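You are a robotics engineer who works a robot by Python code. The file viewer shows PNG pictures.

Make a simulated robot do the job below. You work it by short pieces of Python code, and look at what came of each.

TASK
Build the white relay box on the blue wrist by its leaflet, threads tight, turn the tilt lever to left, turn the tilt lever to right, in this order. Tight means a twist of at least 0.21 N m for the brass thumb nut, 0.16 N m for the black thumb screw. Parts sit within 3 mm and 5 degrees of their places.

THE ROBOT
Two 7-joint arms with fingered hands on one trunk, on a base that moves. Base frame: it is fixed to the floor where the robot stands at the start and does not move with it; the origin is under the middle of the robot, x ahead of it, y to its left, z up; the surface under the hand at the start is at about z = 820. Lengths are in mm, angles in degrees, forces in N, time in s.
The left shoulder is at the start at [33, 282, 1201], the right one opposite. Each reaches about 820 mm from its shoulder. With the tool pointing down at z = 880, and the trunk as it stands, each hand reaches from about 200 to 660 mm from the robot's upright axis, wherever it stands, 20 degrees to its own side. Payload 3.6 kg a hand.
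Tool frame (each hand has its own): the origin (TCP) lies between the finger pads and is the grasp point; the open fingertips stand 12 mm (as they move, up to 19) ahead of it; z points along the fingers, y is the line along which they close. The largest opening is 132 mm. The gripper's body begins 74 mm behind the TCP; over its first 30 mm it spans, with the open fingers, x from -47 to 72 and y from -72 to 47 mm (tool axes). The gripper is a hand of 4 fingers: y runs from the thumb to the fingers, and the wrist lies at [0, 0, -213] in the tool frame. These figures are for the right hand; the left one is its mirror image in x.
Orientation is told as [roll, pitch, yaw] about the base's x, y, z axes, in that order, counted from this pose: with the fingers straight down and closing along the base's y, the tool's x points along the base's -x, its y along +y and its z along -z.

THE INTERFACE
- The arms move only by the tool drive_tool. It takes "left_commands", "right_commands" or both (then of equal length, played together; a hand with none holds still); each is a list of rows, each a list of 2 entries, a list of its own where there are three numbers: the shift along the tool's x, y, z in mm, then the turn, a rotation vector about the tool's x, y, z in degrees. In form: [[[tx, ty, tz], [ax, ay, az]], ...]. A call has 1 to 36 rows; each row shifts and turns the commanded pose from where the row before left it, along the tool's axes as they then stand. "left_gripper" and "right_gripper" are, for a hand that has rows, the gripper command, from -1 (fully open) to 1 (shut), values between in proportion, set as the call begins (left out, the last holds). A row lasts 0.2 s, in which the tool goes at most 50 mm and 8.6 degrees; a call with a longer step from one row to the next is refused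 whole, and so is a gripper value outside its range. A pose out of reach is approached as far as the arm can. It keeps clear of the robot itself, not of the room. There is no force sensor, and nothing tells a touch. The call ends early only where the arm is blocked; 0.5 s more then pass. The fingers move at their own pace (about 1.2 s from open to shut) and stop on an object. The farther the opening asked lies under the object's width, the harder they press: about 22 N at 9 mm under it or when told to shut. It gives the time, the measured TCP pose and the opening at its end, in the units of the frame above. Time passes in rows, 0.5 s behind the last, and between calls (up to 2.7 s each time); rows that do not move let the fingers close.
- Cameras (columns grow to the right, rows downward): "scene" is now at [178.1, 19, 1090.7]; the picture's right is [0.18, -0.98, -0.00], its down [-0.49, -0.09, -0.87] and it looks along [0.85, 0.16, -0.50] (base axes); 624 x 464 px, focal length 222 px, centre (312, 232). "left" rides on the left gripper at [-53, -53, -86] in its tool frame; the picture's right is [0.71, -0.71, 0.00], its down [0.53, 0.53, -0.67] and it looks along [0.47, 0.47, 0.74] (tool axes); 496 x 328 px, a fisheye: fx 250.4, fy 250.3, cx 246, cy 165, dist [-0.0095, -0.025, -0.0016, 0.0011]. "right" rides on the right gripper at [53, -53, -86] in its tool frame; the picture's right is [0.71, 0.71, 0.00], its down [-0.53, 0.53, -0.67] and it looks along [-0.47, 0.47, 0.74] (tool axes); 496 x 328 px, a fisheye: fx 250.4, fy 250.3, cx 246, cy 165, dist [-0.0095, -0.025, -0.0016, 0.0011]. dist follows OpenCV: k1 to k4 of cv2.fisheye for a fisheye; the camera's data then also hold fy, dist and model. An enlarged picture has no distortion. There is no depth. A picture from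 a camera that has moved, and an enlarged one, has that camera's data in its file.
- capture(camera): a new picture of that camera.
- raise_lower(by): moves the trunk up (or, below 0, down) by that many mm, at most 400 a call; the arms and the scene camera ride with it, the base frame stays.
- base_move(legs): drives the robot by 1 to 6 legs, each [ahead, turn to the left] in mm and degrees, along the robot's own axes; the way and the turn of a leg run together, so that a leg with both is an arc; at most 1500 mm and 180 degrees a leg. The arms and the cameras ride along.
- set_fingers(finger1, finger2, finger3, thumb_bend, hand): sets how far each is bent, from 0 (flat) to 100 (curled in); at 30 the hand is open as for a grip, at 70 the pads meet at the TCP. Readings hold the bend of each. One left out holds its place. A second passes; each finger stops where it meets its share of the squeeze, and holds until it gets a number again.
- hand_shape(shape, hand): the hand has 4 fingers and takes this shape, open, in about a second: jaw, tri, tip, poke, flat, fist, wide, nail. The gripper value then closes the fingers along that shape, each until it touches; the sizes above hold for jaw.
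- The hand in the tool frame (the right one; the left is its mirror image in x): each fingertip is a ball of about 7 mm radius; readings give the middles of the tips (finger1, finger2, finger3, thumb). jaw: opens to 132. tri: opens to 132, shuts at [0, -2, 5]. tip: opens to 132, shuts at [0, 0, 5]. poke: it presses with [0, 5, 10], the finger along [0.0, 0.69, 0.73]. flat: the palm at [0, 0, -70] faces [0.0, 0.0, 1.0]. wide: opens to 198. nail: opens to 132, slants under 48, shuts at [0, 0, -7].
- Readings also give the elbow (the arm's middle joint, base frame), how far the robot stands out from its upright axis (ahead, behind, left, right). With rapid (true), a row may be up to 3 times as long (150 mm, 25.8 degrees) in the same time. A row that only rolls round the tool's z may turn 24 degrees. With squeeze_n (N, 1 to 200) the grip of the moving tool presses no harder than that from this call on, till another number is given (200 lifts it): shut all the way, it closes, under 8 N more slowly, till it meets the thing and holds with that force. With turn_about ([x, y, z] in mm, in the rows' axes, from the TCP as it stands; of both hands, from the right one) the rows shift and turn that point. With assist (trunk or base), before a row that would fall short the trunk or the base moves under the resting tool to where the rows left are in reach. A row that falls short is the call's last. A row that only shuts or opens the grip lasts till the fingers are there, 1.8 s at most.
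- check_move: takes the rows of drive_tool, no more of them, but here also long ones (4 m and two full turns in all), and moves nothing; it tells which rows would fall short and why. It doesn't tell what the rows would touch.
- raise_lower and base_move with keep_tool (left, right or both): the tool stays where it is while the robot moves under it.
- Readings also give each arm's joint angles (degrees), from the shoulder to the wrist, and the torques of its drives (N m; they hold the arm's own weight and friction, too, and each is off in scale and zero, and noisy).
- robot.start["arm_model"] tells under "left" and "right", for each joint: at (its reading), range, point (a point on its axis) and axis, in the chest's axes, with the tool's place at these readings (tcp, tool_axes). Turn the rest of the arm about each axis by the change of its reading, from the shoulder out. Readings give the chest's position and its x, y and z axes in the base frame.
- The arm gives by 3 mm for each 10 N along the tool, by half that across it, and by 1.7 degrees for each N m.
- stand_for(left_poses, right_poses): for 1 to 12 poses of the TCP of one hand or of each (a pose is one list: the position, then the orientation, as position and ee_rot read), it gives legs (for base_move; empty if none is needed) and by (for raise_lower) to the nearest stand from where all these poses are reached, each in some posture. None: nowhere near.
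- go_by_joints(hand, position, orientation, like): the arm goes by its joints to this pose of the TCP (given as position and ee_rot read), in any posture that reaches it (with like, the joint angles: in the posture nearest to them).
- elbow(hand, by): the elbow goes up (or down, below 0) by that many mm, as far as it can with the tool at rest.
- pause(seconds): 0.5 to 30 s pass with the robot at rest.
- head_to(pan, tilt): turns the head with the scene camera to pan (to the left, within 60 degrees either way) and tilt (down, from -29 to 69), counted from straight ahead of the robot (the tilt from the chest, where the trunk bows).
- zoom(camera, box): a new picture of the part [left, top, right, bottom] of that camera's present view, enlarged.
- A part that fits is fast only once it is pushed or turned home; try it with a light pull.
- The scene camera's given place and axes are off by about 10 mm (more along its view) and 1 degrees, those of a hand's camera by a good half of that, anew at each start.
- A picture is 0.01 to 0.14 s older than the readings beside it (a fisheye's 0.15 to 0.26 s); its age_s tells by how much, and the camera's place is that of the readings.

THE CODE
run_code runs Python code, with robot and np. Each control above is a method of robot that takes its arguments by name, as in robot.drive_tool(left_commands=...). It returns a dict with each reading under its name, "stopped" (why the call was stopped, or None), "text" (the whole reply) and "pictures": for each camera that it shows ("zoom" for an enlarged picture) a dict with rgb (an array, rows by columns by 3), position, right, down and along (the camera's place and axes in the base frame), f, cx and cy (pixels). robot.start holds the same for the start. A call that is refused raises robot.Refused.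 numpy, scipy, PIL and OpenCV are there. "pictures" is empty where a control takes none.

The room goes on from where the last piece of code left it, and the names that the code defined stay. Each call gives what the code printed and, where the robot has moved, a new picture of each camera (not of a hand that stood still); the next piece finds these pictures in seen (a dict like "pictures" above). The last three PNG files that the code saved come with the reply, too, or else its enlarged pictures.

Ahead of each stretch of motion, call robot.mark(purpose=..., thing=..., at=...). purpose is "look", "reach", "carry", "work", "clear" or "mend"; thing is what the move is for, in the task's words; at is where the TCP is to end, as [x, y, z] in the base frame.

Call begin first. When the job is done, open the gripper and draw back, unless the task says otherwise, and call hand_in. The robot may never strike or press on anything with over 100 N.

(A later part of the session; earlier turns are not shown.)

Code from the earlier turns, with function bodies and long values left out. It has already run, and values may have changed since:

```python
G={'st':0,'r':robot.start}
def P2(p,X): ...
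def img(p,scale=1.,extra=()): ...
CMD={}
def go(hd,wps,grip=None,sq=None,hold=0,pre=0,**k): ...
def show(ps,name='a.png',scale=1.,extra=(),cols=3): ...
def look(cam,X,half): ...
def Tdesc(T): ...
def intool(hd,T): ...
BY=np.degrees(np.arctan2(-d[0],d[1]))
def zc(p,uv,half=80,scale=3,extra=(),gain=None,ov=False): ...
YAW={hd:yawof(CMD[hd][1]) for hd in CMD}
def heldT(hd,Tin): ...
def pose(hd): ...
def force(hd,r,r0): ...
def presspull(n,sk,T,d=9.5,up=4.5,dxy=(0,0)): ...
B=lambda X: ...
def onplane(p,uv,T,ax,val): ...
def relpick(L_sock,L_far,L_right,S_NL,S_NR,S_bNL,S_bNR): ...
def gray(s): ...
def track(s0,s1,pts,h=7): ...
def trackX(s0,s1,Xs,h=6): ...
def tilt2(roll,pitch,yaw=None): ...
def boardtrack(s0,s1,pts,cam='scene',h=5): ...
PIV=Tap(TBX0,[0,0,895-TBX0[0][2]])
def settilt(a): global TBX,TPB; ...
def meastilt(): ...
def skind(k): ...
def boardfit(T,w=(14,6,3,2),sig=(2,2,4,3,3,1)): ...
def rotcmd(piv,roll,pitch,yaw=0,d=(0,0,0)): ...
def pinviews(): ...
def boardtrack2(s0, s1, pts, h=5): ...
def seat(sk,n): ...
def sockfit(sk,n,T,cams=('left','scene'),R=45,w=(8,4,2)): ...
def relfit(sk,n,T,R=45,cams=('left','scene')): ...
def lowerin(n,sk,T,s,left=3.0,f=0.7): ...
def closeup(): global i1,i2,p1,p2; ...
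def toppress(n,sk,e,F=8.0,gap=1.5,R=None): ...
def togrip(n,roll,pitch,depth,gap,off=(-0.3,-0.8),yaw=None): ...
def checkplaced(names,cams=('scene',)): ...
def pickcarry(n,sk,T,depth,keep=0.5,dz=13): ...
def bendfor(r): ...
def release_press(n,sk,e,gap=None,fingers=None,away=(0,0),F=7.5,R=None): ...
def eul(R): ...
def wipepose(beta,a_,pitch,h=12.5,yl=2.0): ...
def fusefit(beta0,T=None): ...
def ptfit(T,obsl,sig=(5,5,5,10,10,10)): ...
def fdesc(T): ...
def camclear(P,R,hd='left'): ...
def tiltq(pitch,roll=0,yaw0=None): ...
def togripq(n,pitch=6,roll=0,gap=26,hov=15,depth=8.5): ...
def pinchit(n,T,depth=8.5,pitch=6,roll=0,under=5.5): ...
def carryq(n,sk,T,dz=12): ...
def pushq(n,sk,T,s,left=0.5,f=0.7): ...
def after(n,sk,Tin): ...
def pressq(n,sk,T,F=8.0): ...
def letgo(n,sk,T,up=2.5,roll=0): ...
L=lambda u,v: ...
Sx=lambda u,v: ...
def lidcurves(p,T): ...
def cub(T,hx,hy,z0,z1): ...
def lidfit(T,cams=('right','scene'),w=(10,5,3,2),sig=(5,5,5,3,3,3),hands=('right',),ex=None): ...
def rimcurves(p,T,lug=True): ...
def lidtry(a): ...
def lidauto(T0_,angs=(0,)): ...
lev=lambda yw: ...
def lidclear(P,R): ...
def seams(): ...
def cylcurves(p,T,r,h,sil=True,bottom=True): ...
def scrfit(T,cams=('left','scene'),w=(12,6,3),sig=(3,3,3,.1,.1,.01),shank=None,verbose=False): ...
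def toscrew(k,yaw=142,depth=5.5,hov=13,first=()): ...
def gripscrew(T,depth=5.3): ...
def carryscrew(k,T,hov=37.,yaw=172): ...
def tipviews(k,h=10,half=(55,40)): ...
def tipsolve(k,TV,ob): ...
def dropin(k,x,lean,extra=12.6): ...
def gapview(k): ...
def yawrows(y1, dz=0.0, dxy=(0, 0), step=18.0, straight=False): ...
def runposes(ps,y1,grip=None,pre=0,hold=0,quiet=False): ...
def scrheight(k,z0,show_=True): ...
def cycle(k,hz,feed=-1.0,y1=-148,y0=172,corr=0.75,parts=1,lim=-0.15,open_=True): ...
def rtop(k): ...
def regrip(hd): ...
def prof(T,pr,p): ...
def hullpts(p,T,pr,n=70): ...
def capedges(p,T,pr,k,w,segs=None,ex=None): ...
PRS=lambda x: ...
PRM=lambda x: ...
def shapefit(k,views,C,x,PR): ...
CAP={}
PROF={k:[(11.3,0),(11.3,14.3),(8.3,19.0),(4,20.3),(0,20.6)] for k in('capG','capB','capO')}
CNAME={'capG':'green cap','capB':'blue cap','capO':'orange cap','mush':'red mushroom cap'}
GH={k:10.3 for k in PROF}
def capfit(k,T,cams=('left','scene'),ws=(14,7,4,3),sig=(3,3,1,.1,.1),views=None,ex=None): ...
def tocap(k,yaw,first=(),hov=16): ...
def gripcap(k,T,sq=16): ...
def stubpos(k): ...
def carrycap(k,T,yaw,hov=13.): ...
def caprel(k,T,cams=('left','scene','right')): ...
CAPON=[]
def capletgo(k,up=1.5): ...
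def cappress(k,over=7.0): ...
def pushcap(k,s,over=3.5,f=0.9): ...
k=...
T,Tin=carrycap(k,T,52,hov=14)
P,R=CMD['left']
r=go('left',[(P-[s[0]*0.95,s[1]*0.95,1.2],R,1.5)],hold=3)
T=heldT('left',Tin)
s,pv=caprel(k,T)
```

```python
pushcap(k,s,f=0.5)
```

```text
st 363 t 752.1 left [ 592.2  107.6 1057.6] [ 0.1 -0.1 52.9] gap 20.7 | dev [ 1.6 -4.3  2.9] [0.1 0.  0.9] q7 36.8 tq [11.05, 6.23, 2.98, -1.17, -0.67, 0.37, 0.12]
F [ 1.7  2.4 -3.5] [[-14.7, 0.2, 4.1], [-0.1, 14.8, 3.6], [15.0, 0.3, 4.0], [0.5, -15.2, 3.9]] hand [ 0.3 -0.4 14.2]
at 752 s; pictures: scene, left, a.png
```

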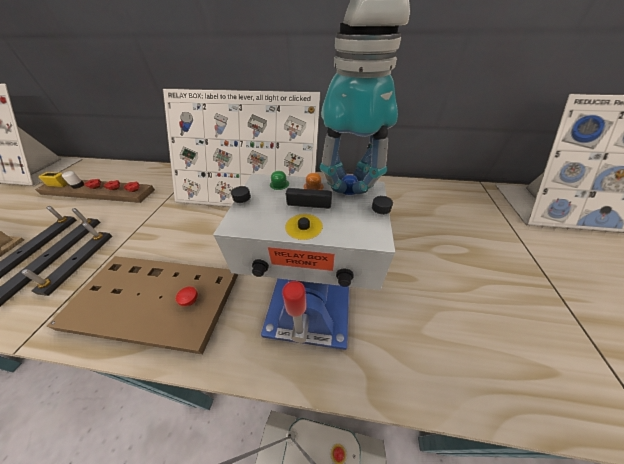

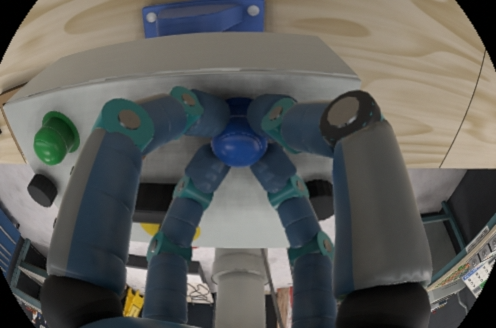

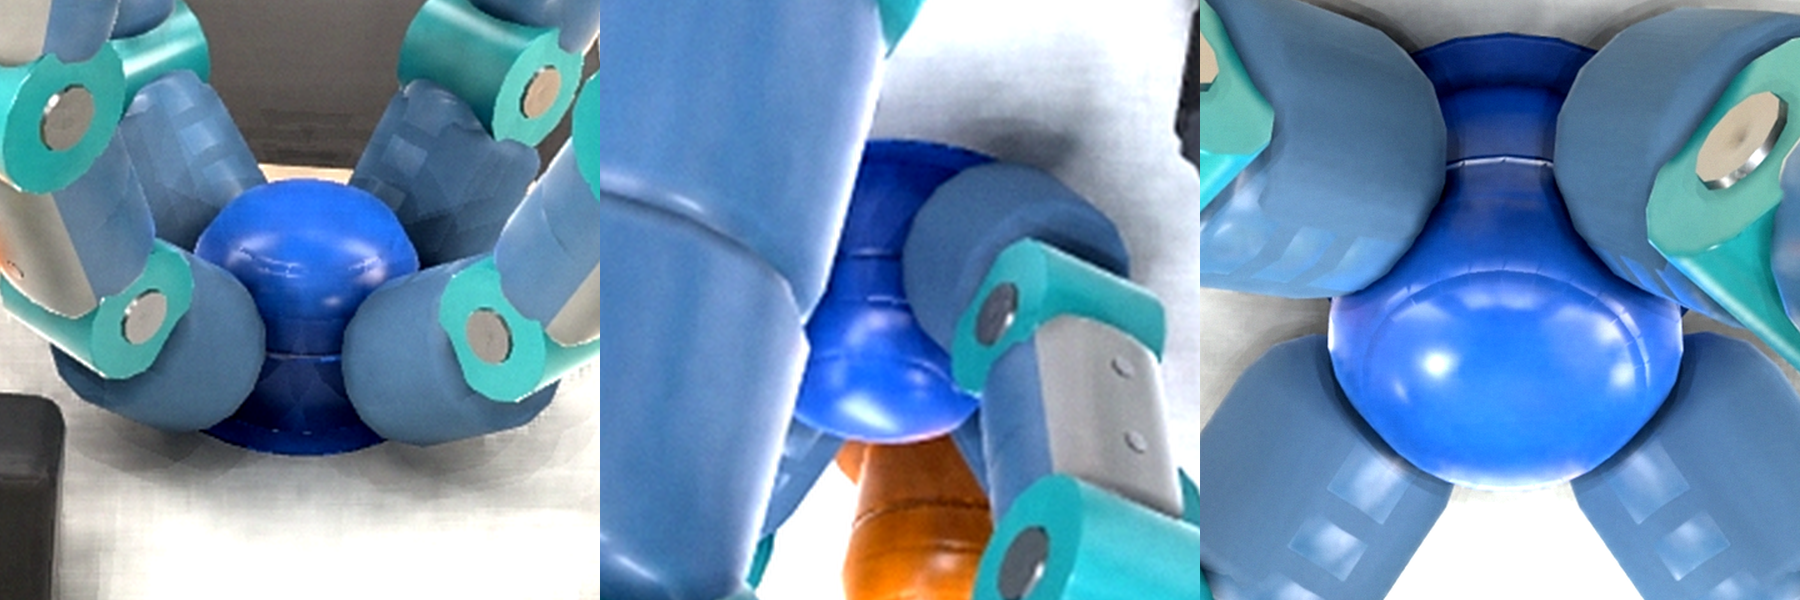

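```python
s,pv=capletgo(k,up=2.0)
ims=cappress(k);show(list(pv[:2])+ims,'a.png',cols=2)
```

```text
st 364 t 754.7 left [ 593.2  108.9 1080.2] [ 0.3 -0.1 53. ] gap 31.8 | dev [ 2.7 -3.2  0.6] [0.3 0.1 1. ] q7 37.2 tq [12.28, 4.44, 4.12, -0.35, -0.17, -0.11, 0.1]
left disc shift [-0.  0.  0.] rel [ 0.01 -0.01 -0.  ] per mm up [0.6  0.05]
scene disc shift [0.2 0.  0. ] rel [-3.52 -0.7  -0.  ] per mm up [-1.57 -0.12]
right disc hidden
cap-stub [-0.97 -0.3  -1.39]
st 365 t 756.9 left [ 592.4  109.2 1078.7] [ 0.2 -0.2 53. ] gap 0.0 | dev [ 2.6 -2.3  0.6] [0.2 0.  1. ] q7 37.4 tq [12.09, 4.95, 4.34, 0.03, -0.2, -0.02, 0.12]
st 366 t 758.4 left [ 592.4  107.7 1075.7] [ 0.1 -0.1 52.9] gap 0.0 | dev [ 2.7 -3.4  8.1] [0.1 0.  0.9] q7 37.1 tq [9.04, 3.16, 2.31, -0.75, -0.49, -0.86, 0.07]
F [  2.6  -3.5 -10.1] hand [ 0.4 -0.3 32.4] [[-4.9, 0.0, 5.2], [0.5, 4.4, 5.2], [4.7, -0.5, 5.5], [0.3, -4.3, 4.8]]
at 758 s; pictures: scene, left, a.png
```

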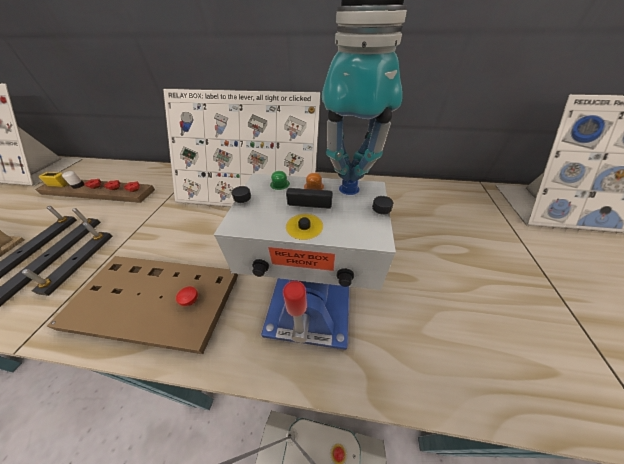

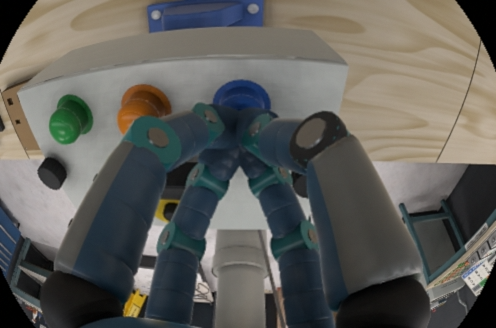

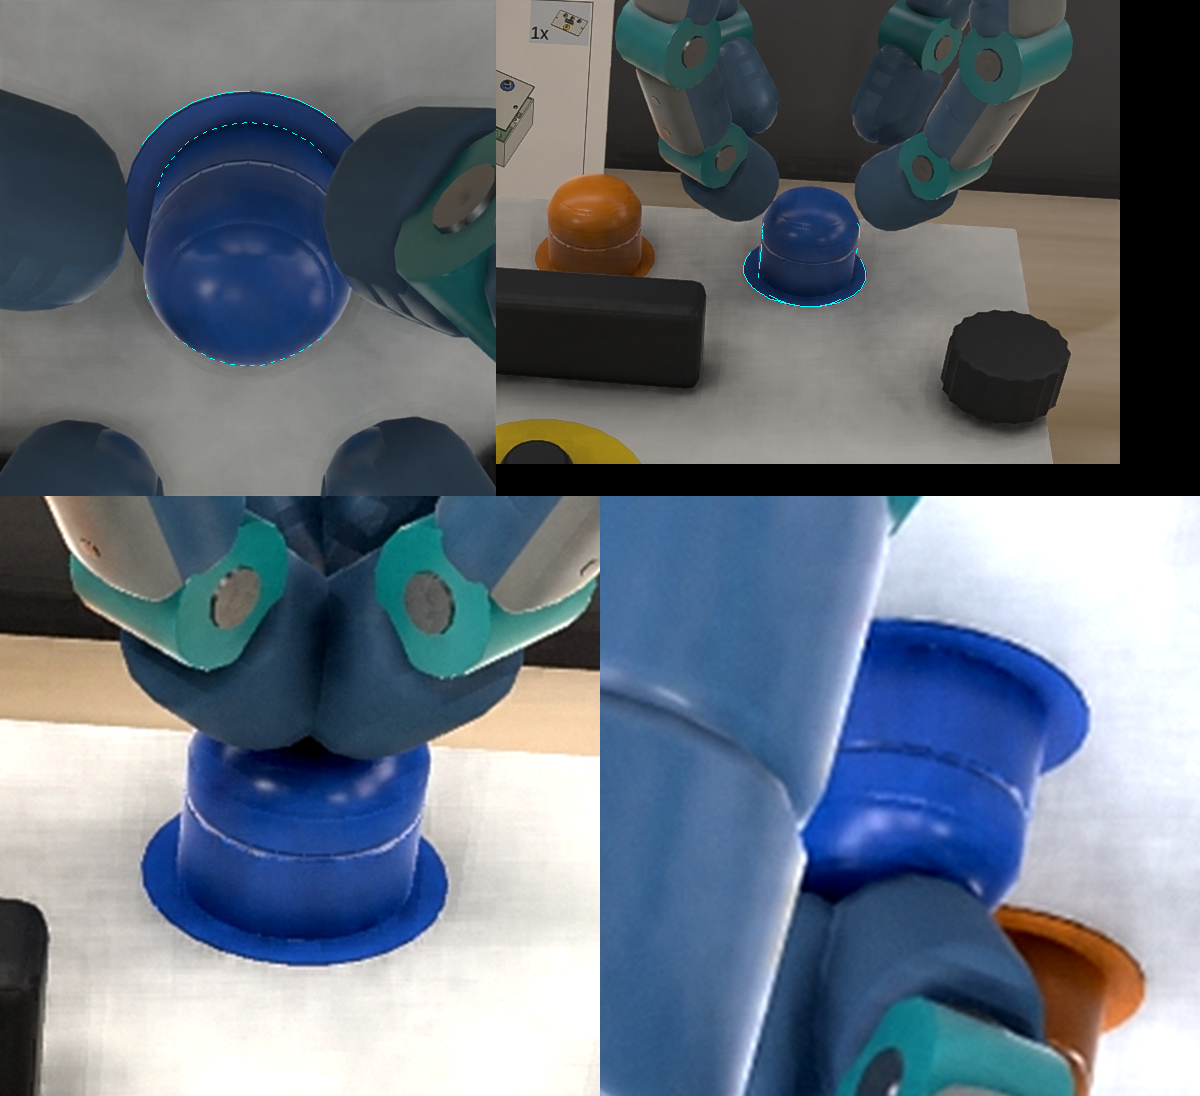

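```python
CAPON.append(k);print(CAPON)
P,R=CMD['left'];print(P,CAP['mush'],PROF['mush'],GH)
robot.mark(purpose='clear',thing=CNAME[k],at=list(map(float,P+[0,0,26])))
r=go('left',[(P+[0,0,26],R,9)],hold=0,ease=False)
k='mush';P=CMD['left'][0]
T,ps=tocap('mush',52,first=[([P[0]-8,P[1]+40,1106],52),([545,290,1106],52),([480,360,1020],52)])
show(ps,'a.png')
```

```text
['capG', 'capO', 'capB']
[ 589.61  111.08 1067.65] (array([453.77, 371.63, 839.9 ]), array([18.05, 12.48, 19.57, 26.26])) [(18.05, 11.7), (18.05, 20.3), (11, 25), (0, 26)] {'capG': 10.3, 'capB': 10.3, 'capO': 10.3, 'mush': 14.5}
st 367 t 759.5 left [ 591.3  108.2 1094.4] [ 0.2 -0.1 52.9] gap 0.0 | dev [ 1.7 -2.9  0.8] [0.2 0.1 0.9] q7 37.7 tq [12.16, 5.69, 4.24, 0.29, -0.13, 0.13, 0.15]
(array([  50.,   58.,  -95.,  107., -125.,   55.,   31.]), np.float64(0.1))
st 368 t 763.3 left [457.2 371.7 873.9] [ 0.2 -0.2 53. ] gap 46.6 | dev [ 0.9 -2.4  1.3] [0.3 0.1 1. ] q7 33.5 tq [8.07, 7.05, 3.11, 1.66, -0.14, -0.05, 0.08]
cap [454.07 371.61 838.79] hand [457.22 371.75 873.92]
at 763 s; pictures: scene, left, a.png
```

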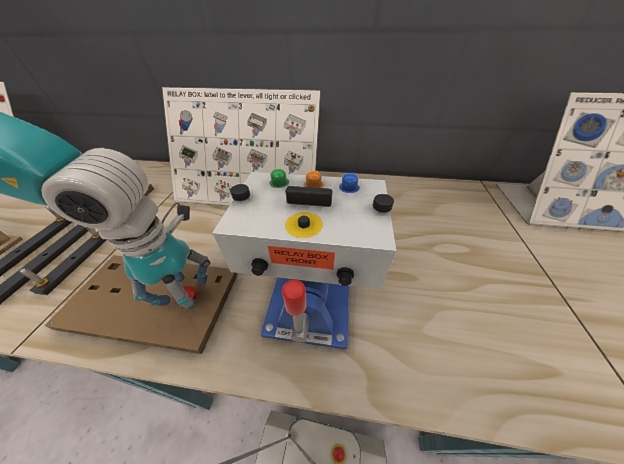

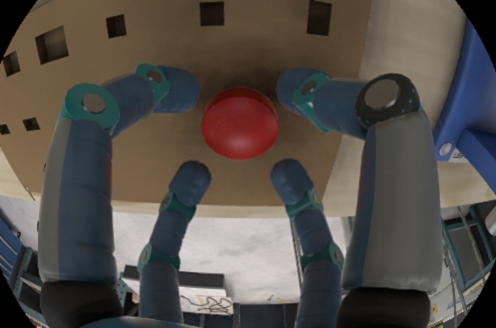

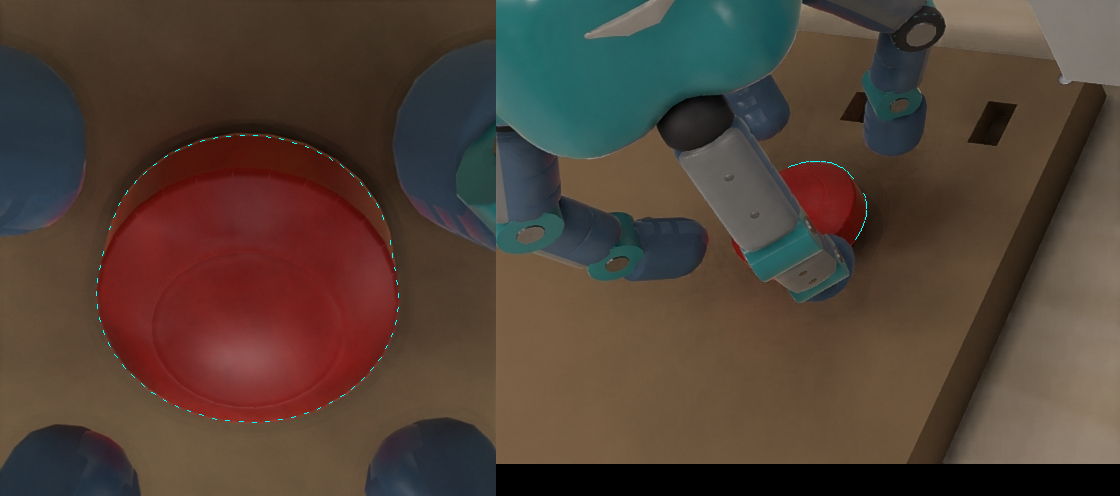

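```python
T,ps=gripcap(k,(np.array([T[0][0],T[0][1],839.6]),T[1]));show(ps,'b.png')
```

```text
st 369 t 764.4 left [452.7 370.5 860.8] [ 0.2 -0.1 52.9] gap 46.6 | dev [-0.9 -3.5  2.4] [0.2 0.1 0.9] q7 33.7 tq [8.22, 7.01, 2.99, 1.83, -0.17, -0.11, 0.09]
miss [-1.42 -1.07  1.08]
st 370 t 766.1 left [452.4 370.4 860.4] [ 0.2 -0.1 52.9] gap 32.7 | dev [-1.2 -3.6  2. ] [0.2 0.1 0.9] q7 33.8 tq [8.4, 6.79, 3.1, 1.84, -0.19, -0.06, 0.14]
[[-23.1, -0.4, 5.2], [0.2, 23.4, 4.2], [21.2, -0.2, 5.0], [0.3, -20.9, 5.0]] 32.7
cap [452.16 371.67 839.85   0.3   -0.1   -0.  ] in tool [-0.81  0.84 20.58]
at 766 s; pictures: scene, left, b.png
```

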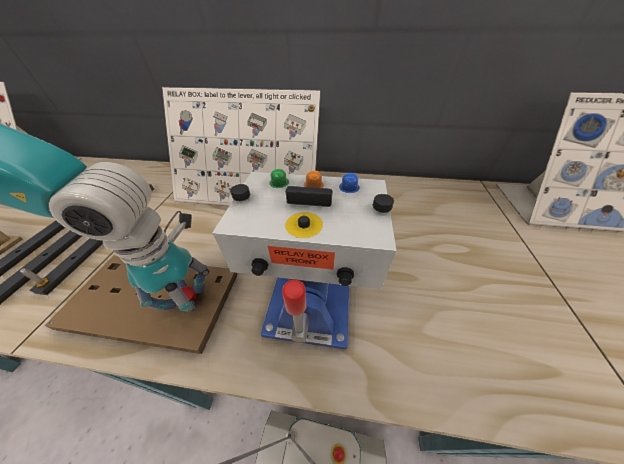

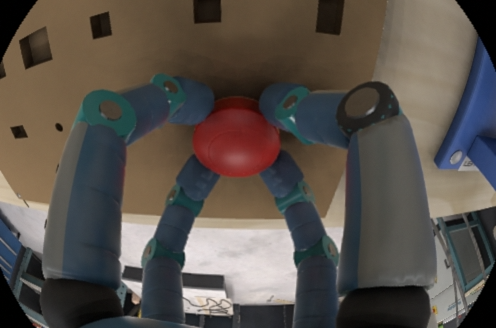

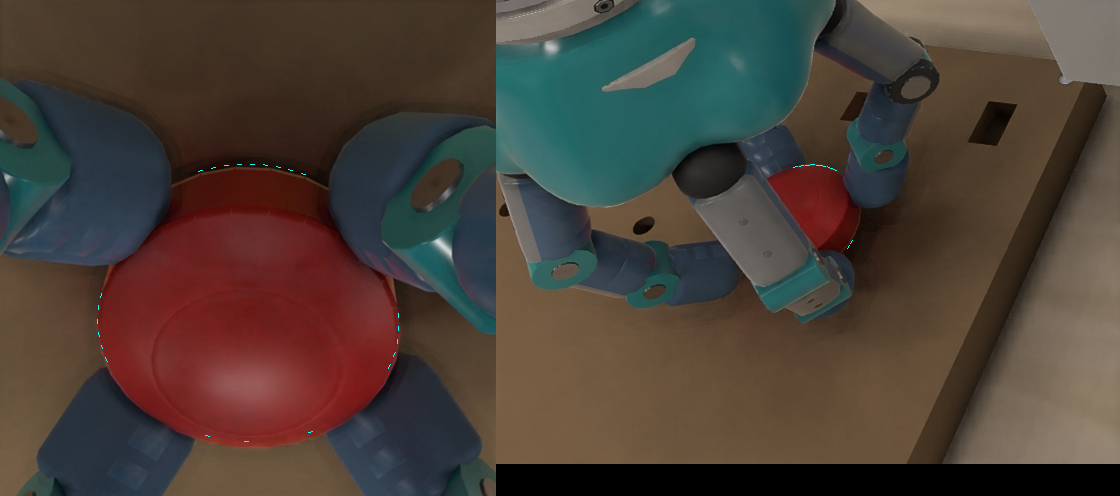

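```python
T,ps=capfit(k,(T[0]+[-0.7,0,0],T[1]),sig=(3,3,.7,3,3));print(Tdesc(T),intool('left',T)[0]);show(ps,'b.png',scale=1.5)
```

```text
[451.61 371.47 840.38  -0.2    0.42  -0.  ] [-0.32  1.15 20.05]
at 766 s; pictures: b.png
```

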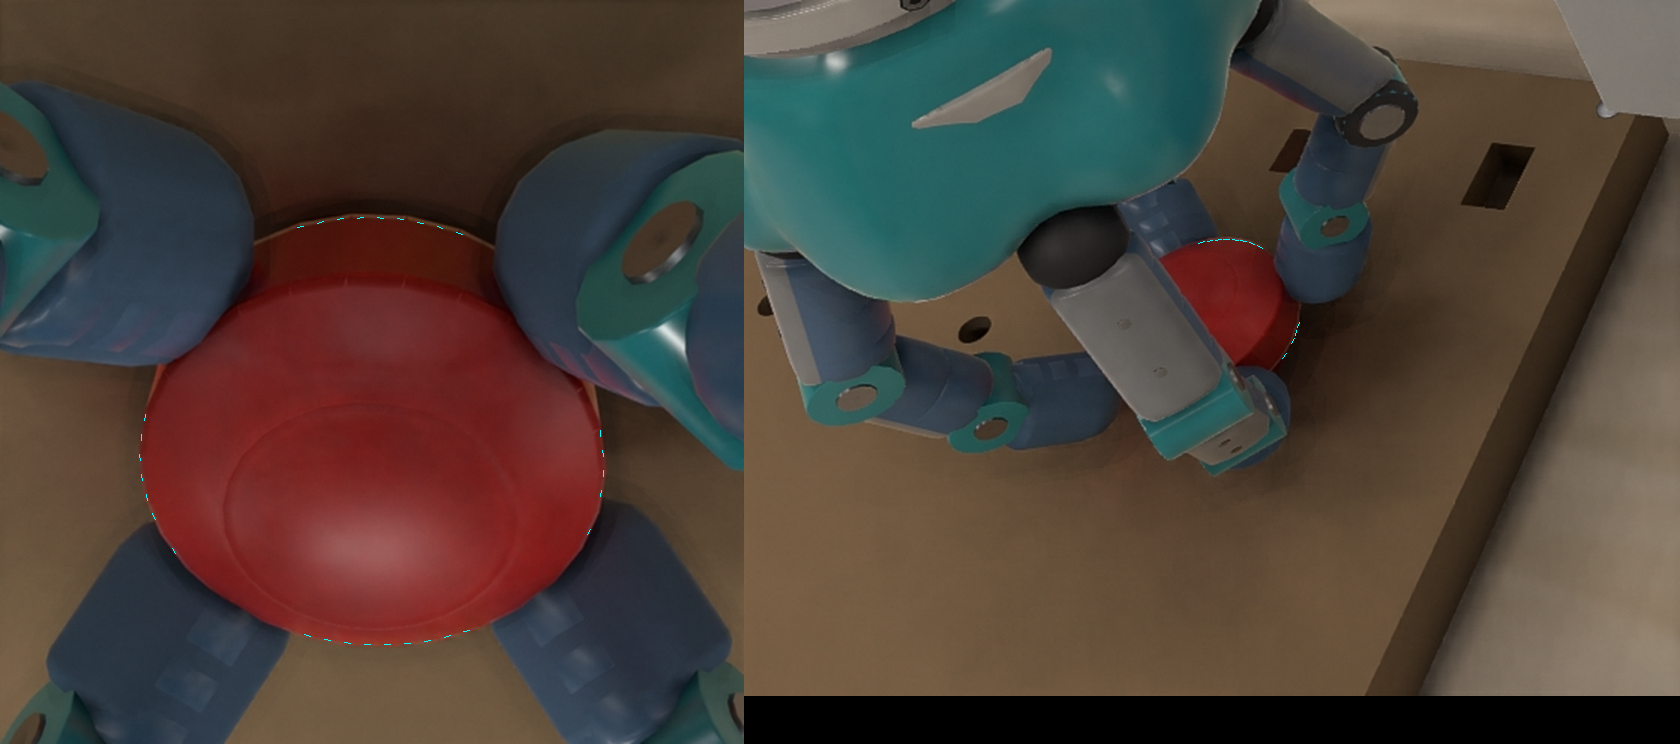

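```python
T,Tin=carrycap(k,T,52,hov=14); s,pv=caprel(k,T);show(pv,'a.png')
```

```text
(array([ 81.,  34., -85., 112., -98.,  78.,  53.]), np.float64(0.2))
st 371 t 770.6 left [ 502.9  145.5 1074.7] [-0.  -0.  52.9] gap 32.6 | dev [ 1.7 -5.4 -0. ] [ 0.  -0.   0.9] q7 53.7 tq [11.1, 4.99, 4.29, 0.4, -0.17, -0.02, 0.13]
[[-23.1, -0.4, 5.2], [0.2, 23.4, 4.2], [21.2, -0.2, 5.0], [0.3, -20.9, 5.0]]
left disc shift [-0.1 -1.2 -0. ] rel [ 1.99 -1.73 11.19] per mm up [0.7  0.04]
scene disc shift [-0.  -0.3 -0. ] rel [ 3.95 -1.32 11.19] per mm up [-1.15 -0.36]
right disc shift [0.4 2.3 0. ] rel [ 1.72 -0.7  11.19] per mm up [ 0.3  -2.45]
cap-stub [ 2.42 -1.75 12.05]
at 771 s; pictures: scene, left, a.png
```

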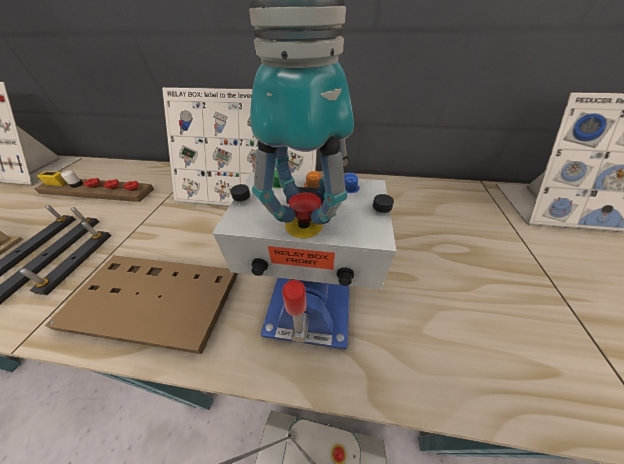

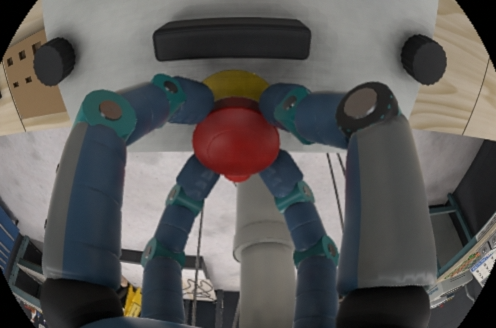

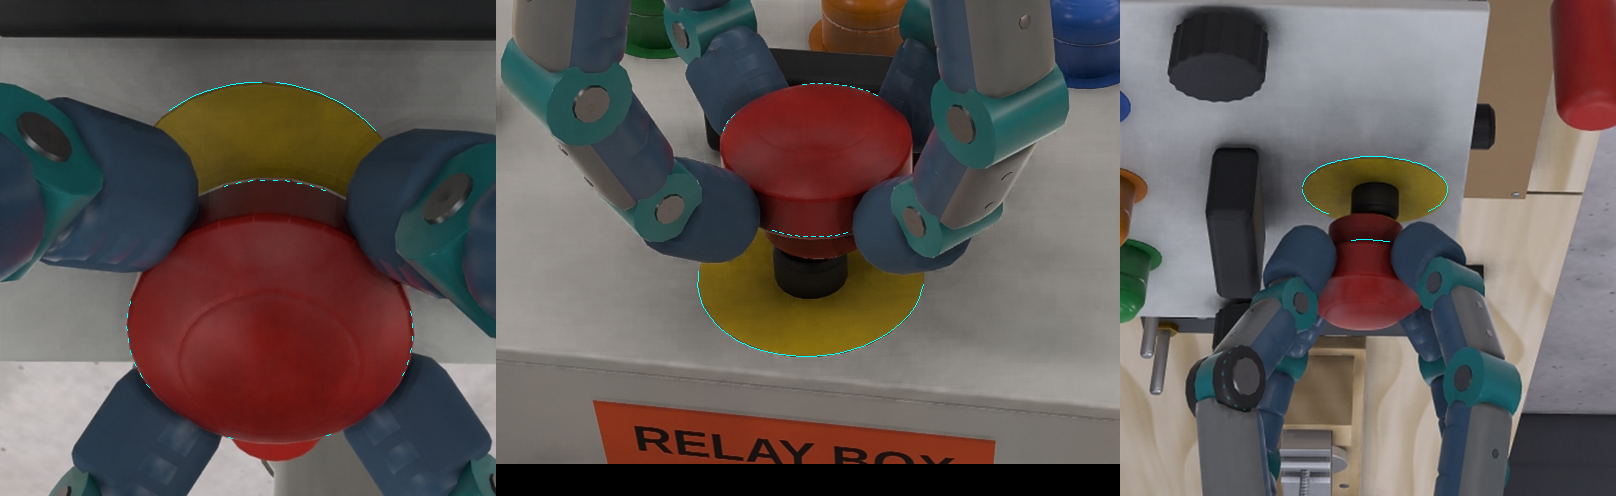

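```python
P,R=CMD['left']
r=go('left',[(P+[-2.2,0.9,-1.0],R,1.5)],hold=3);G['r0']=r
T=heldT('left',Tin);s,pv=caprel(k,T);show(pv,'a.png')
```

```text
st 372 t 772.1 left [ 501.9  148.1 1074.4] [-0.  -0.  52.9] gap 32.6 | dev [ 3.  -3.6  0.7] [-0.  -0.   0.9] q7 54.1 tq [11.03, 4.29, 4.29, 0.14, -0.17, -0.07, 0.08]
left disc shift [ 1.4 -0.1 -0. ] rel [-0.48 -0.17 10.86] per mm up [0.7  0.04]
scene disc shift [-0.  -0.3 -0. ] rel [ 1.3   0.05 10.86] per mm up [-1.14 -0.38]
right disc shift [0.4 2.3 0. ] rel [ 0.45  0.57 10.86] per mm up [ 0.31 -2.46]
cap-stub [ 0.34 -0.2  11.6 ]
at 772 s; pictures: scene, a.png
```

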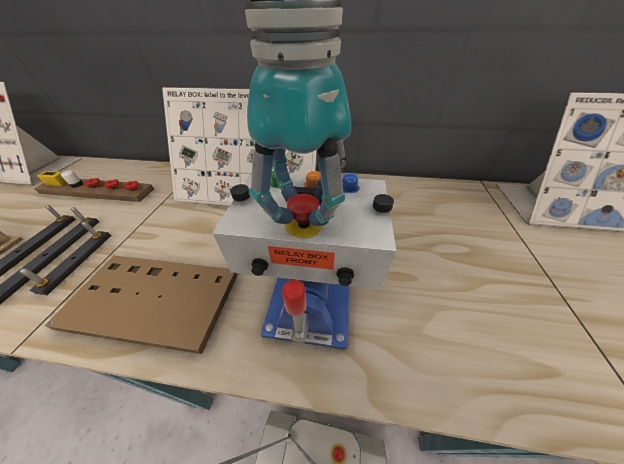

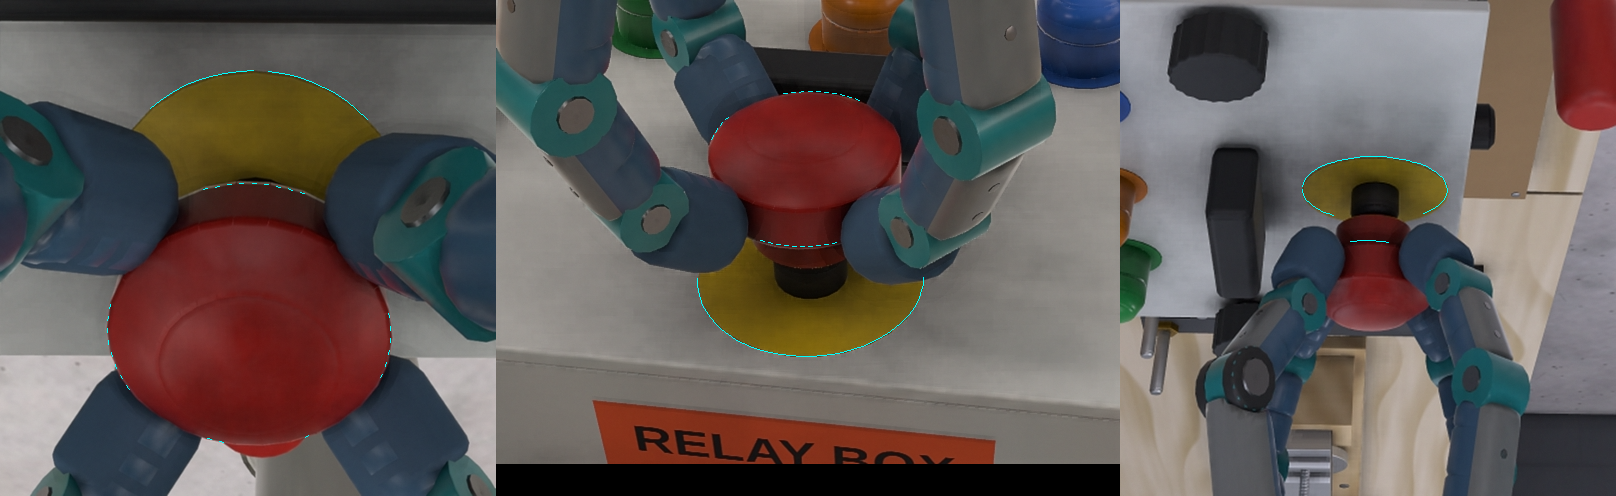

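```python
pushcap(k,s,over=4.5,f=0.5)
```

```text
st 373 t 774.8 left [ 500.7  147.3 1061.8] [-0.2 -0.1 52.9] gap 33.0 | dev [ 1.9 -4.6  4.2] [-0.1 -0.2  0.9] q7 54.1 tq [9.0, 3.69, 2.89, 0.13, -0.25, -0.74, 0.09]
F [ 0.5 -2.6 -7.1] [[-23.1, -0.4, 5.2], [0.2, 23.4, 4.2], [21.2, -0.2, 5.0], [-0.2, -21.1, 4.3]] hand [ 0.3 -2.3 18.4]
at 775 s; pictures: scene, left, a.png
```

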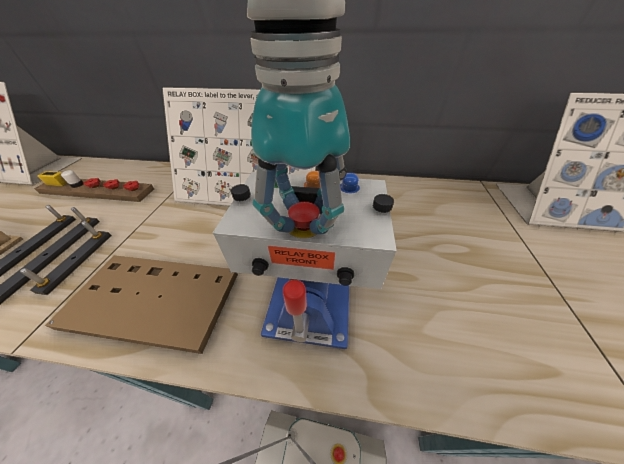

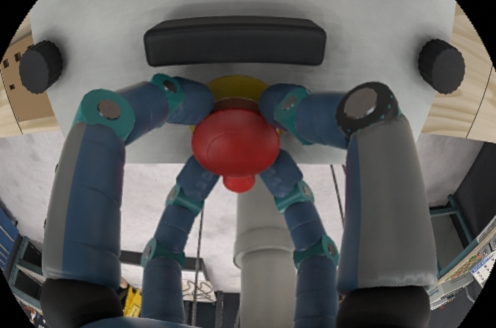

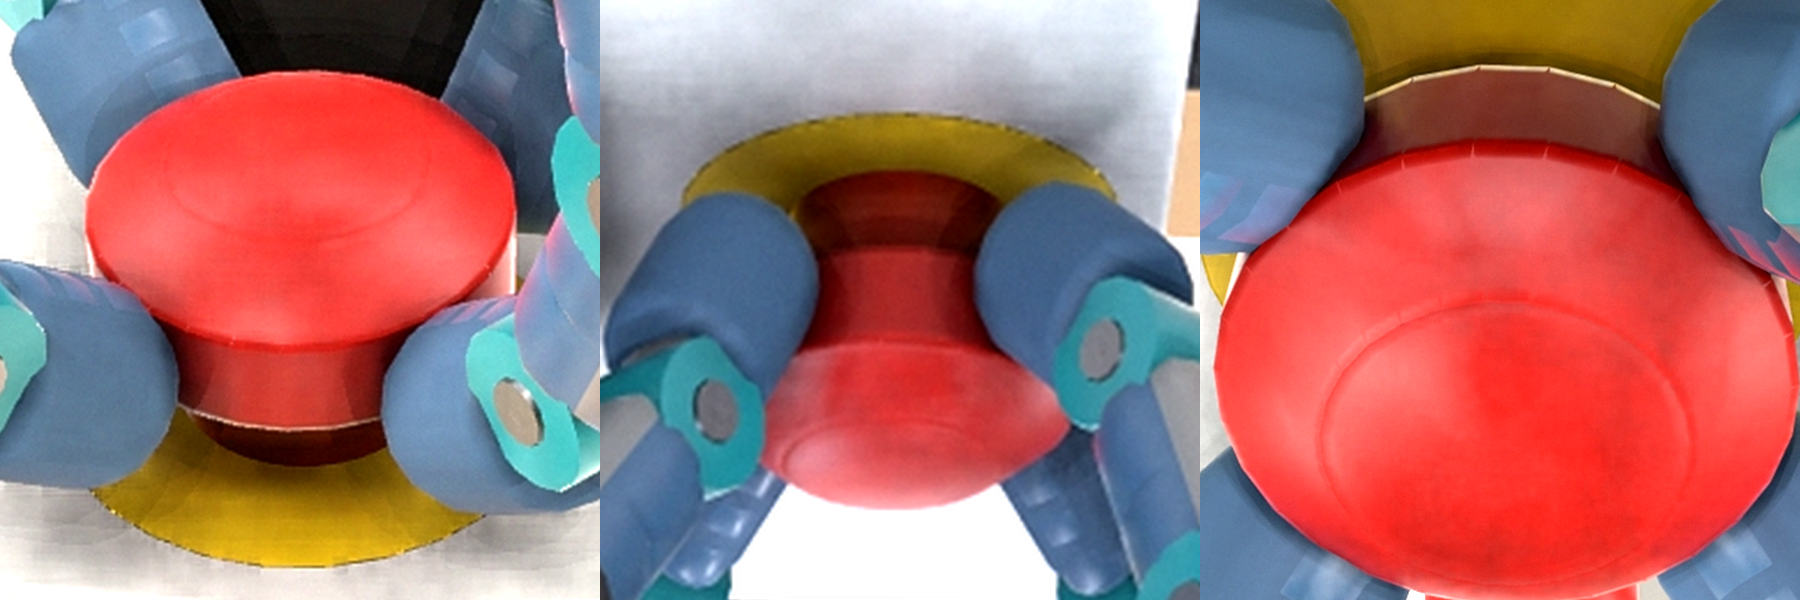

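```python
robot.mark(purpose='work',thing=CNAME[k],at=list(map(float,stubpos(k)+[0,0,18])))
P,R=CMD['left'];print(P)
r=go('left',[(P+[0,0.8,-3.2],R,2)],hold=1);print('F',force('left',r,G['r0']),r['left_fingertips'],'hand',(pose('left')[0]-stubpos(k)).round(1))
def mpics():
    ims=[]
    for c_,hf in (('scene',130),('right',100)):
        X=stubpos('mush')+[0,0,9];p=look(c_,X,20);ims.append(zc(p,P2(p,X),hf,300/hf,gain=(1,90)))
    return ims
im1=mpics()
zc0=pose('left')[0][2]
P,R=CMD['left']
r=go('left',[(np.array([P[0],P[1],zc0+2.5]),R,3)],hold=2);print('F',force('left',r,G['r0']),r['left_fingertips'],'hand',(pose('left')[0]-stubpos(k)).round(1))
im2=mpics();show(im1+im2,'a.png',cols=2)
```

```text
[ 498.81  151.88 1057.61]
st 374 t 775.9 left [ 500.8  147.4 1061.1] [-0.3  0.  52.8] gap 33.0 | dev [ 2.  -5.2  6.7] [-0.2 -0.2  0.8] q7 54.1 tq [7.69, 4.01, 1.68, -0.16, -0.08, 0.09, 0.12]
F [-0.4  0.7 -9.1] [[-23.1, -0.4, 5.2], [0.2, 23.4, 4.2], [21.2, -0.2, 5.0], [-0.2, -21.1, 4.3]] hand [ 0.3 -2.1 17.7]
st 375 t 777.8 left [ 500.7  148.4 1062.1] [ 0.   0.1 52.8] gap 32.5 | dev [ 1.9 -4.3 -1.5] [-0.1  0.1  0.8] q7 53.9 tq [11.81, 6.44, 4.1, 0.26, -0.17, 1.19, 0.13]
F [-0.2  5.8  4.4] [[-23.1, -0.4, 5.2], [0.2, 23.4, 4.2], [21.2, -0.2, 5.0], [0.2, -20.8, 4.7]] hand [ 0.2 -1.1 18.7]
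at 778 s; pictures: scene, a.png
```

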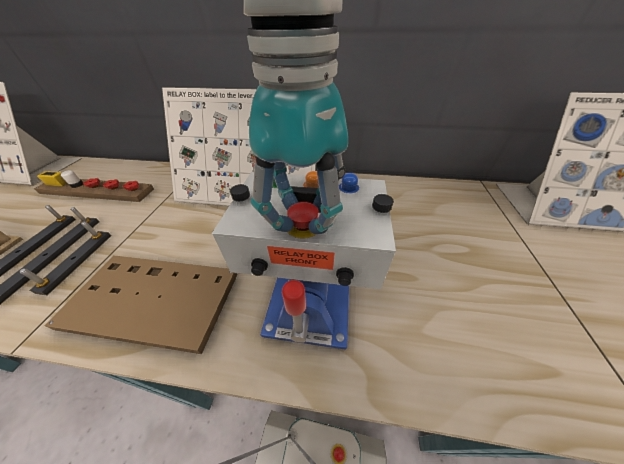

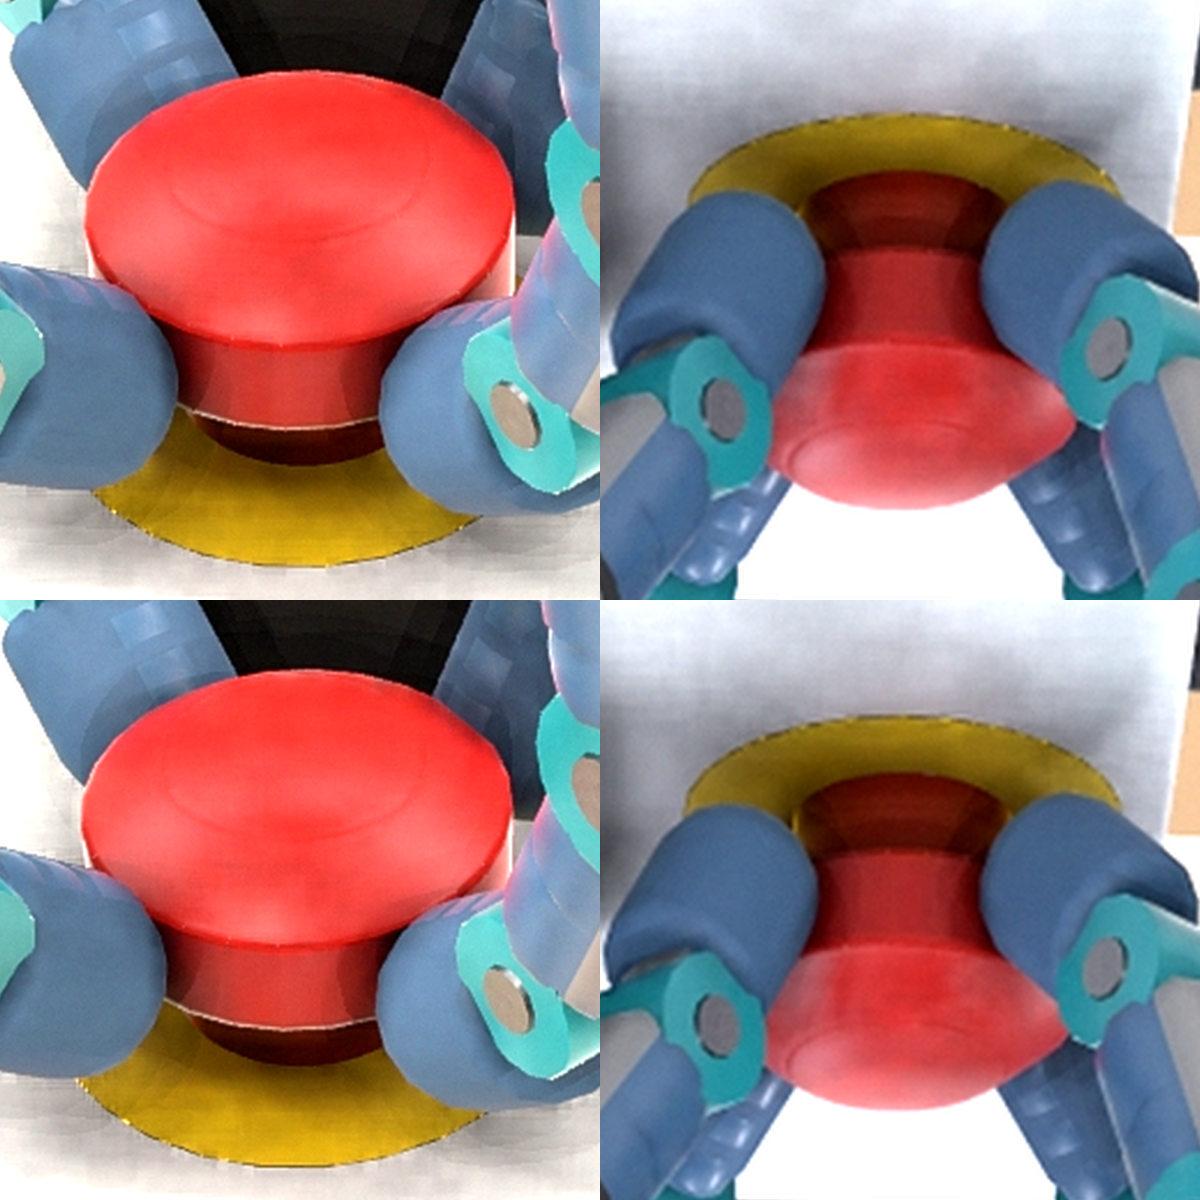

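```python
print(PIV, BY)
ims=[]
for X,h in (([425,140,950],85),([430,140,835],70),([423,140,995],35)):
    p=look('scene',np.array(X,float),h);ims.append(img(p,1.0))
try:
    p=look('right',np.array([430,140,950.]),90);ims.append(img(p))
except Exception as e: print(e)
show(ims,'a.png',cols=2)
```

```text
[542.56 154.59 895.  ] 6.776037855833227
at 778 s; pictures: a.png
```

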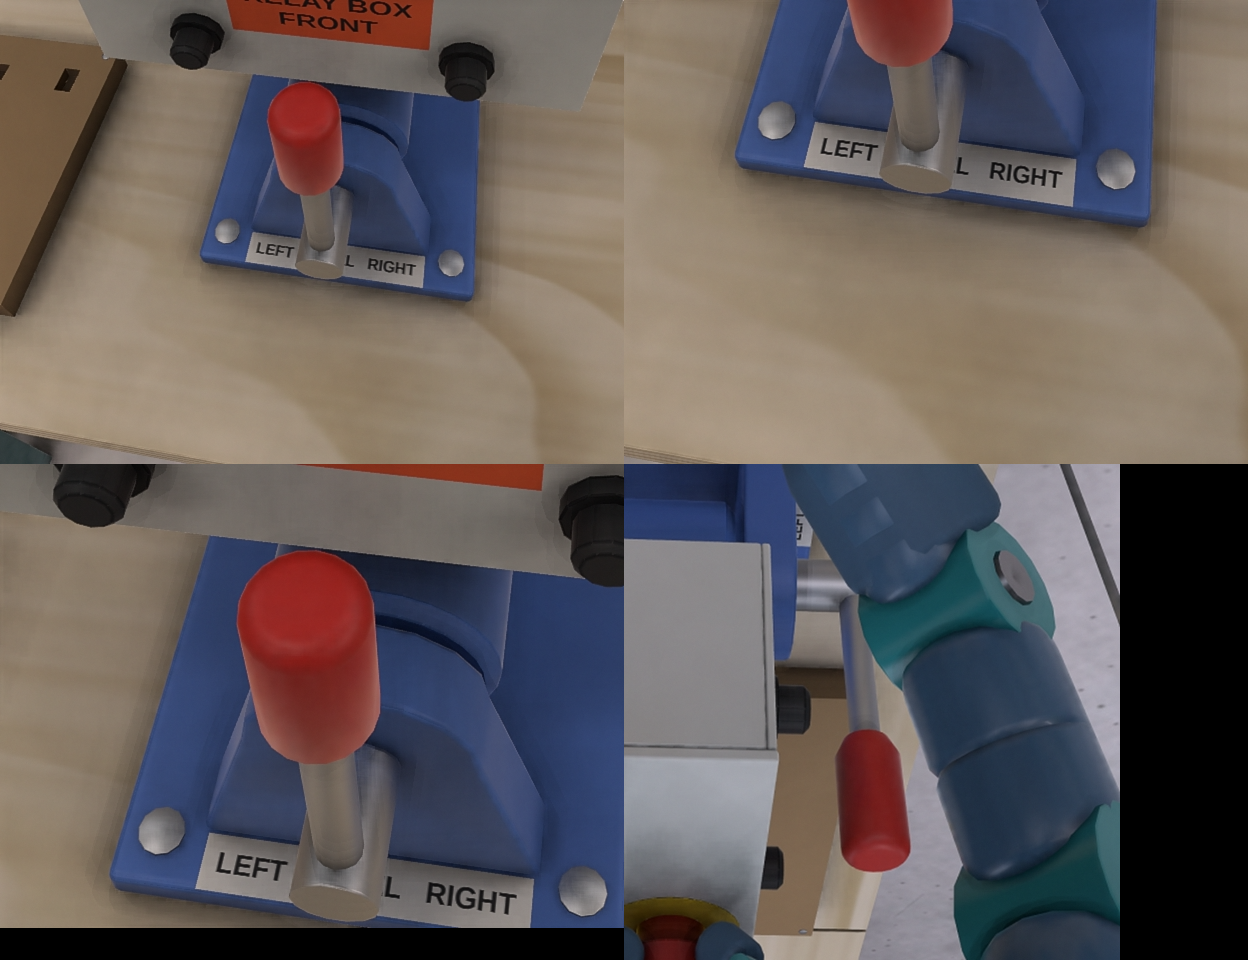

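```python
pS=look('scene',np.array([423,140,960.]),50);pR=look('right',np.array([423,140,960.]),75)
try: pL=look('left',np.array([423,140,1005.]),30)
except Exception as e: print(e)
show([img(pS,1.3),img(pR,1.3),img(pL,1.0)],'a.png',cols=2)
```

```text
at 778 s; pictures: a.png
```

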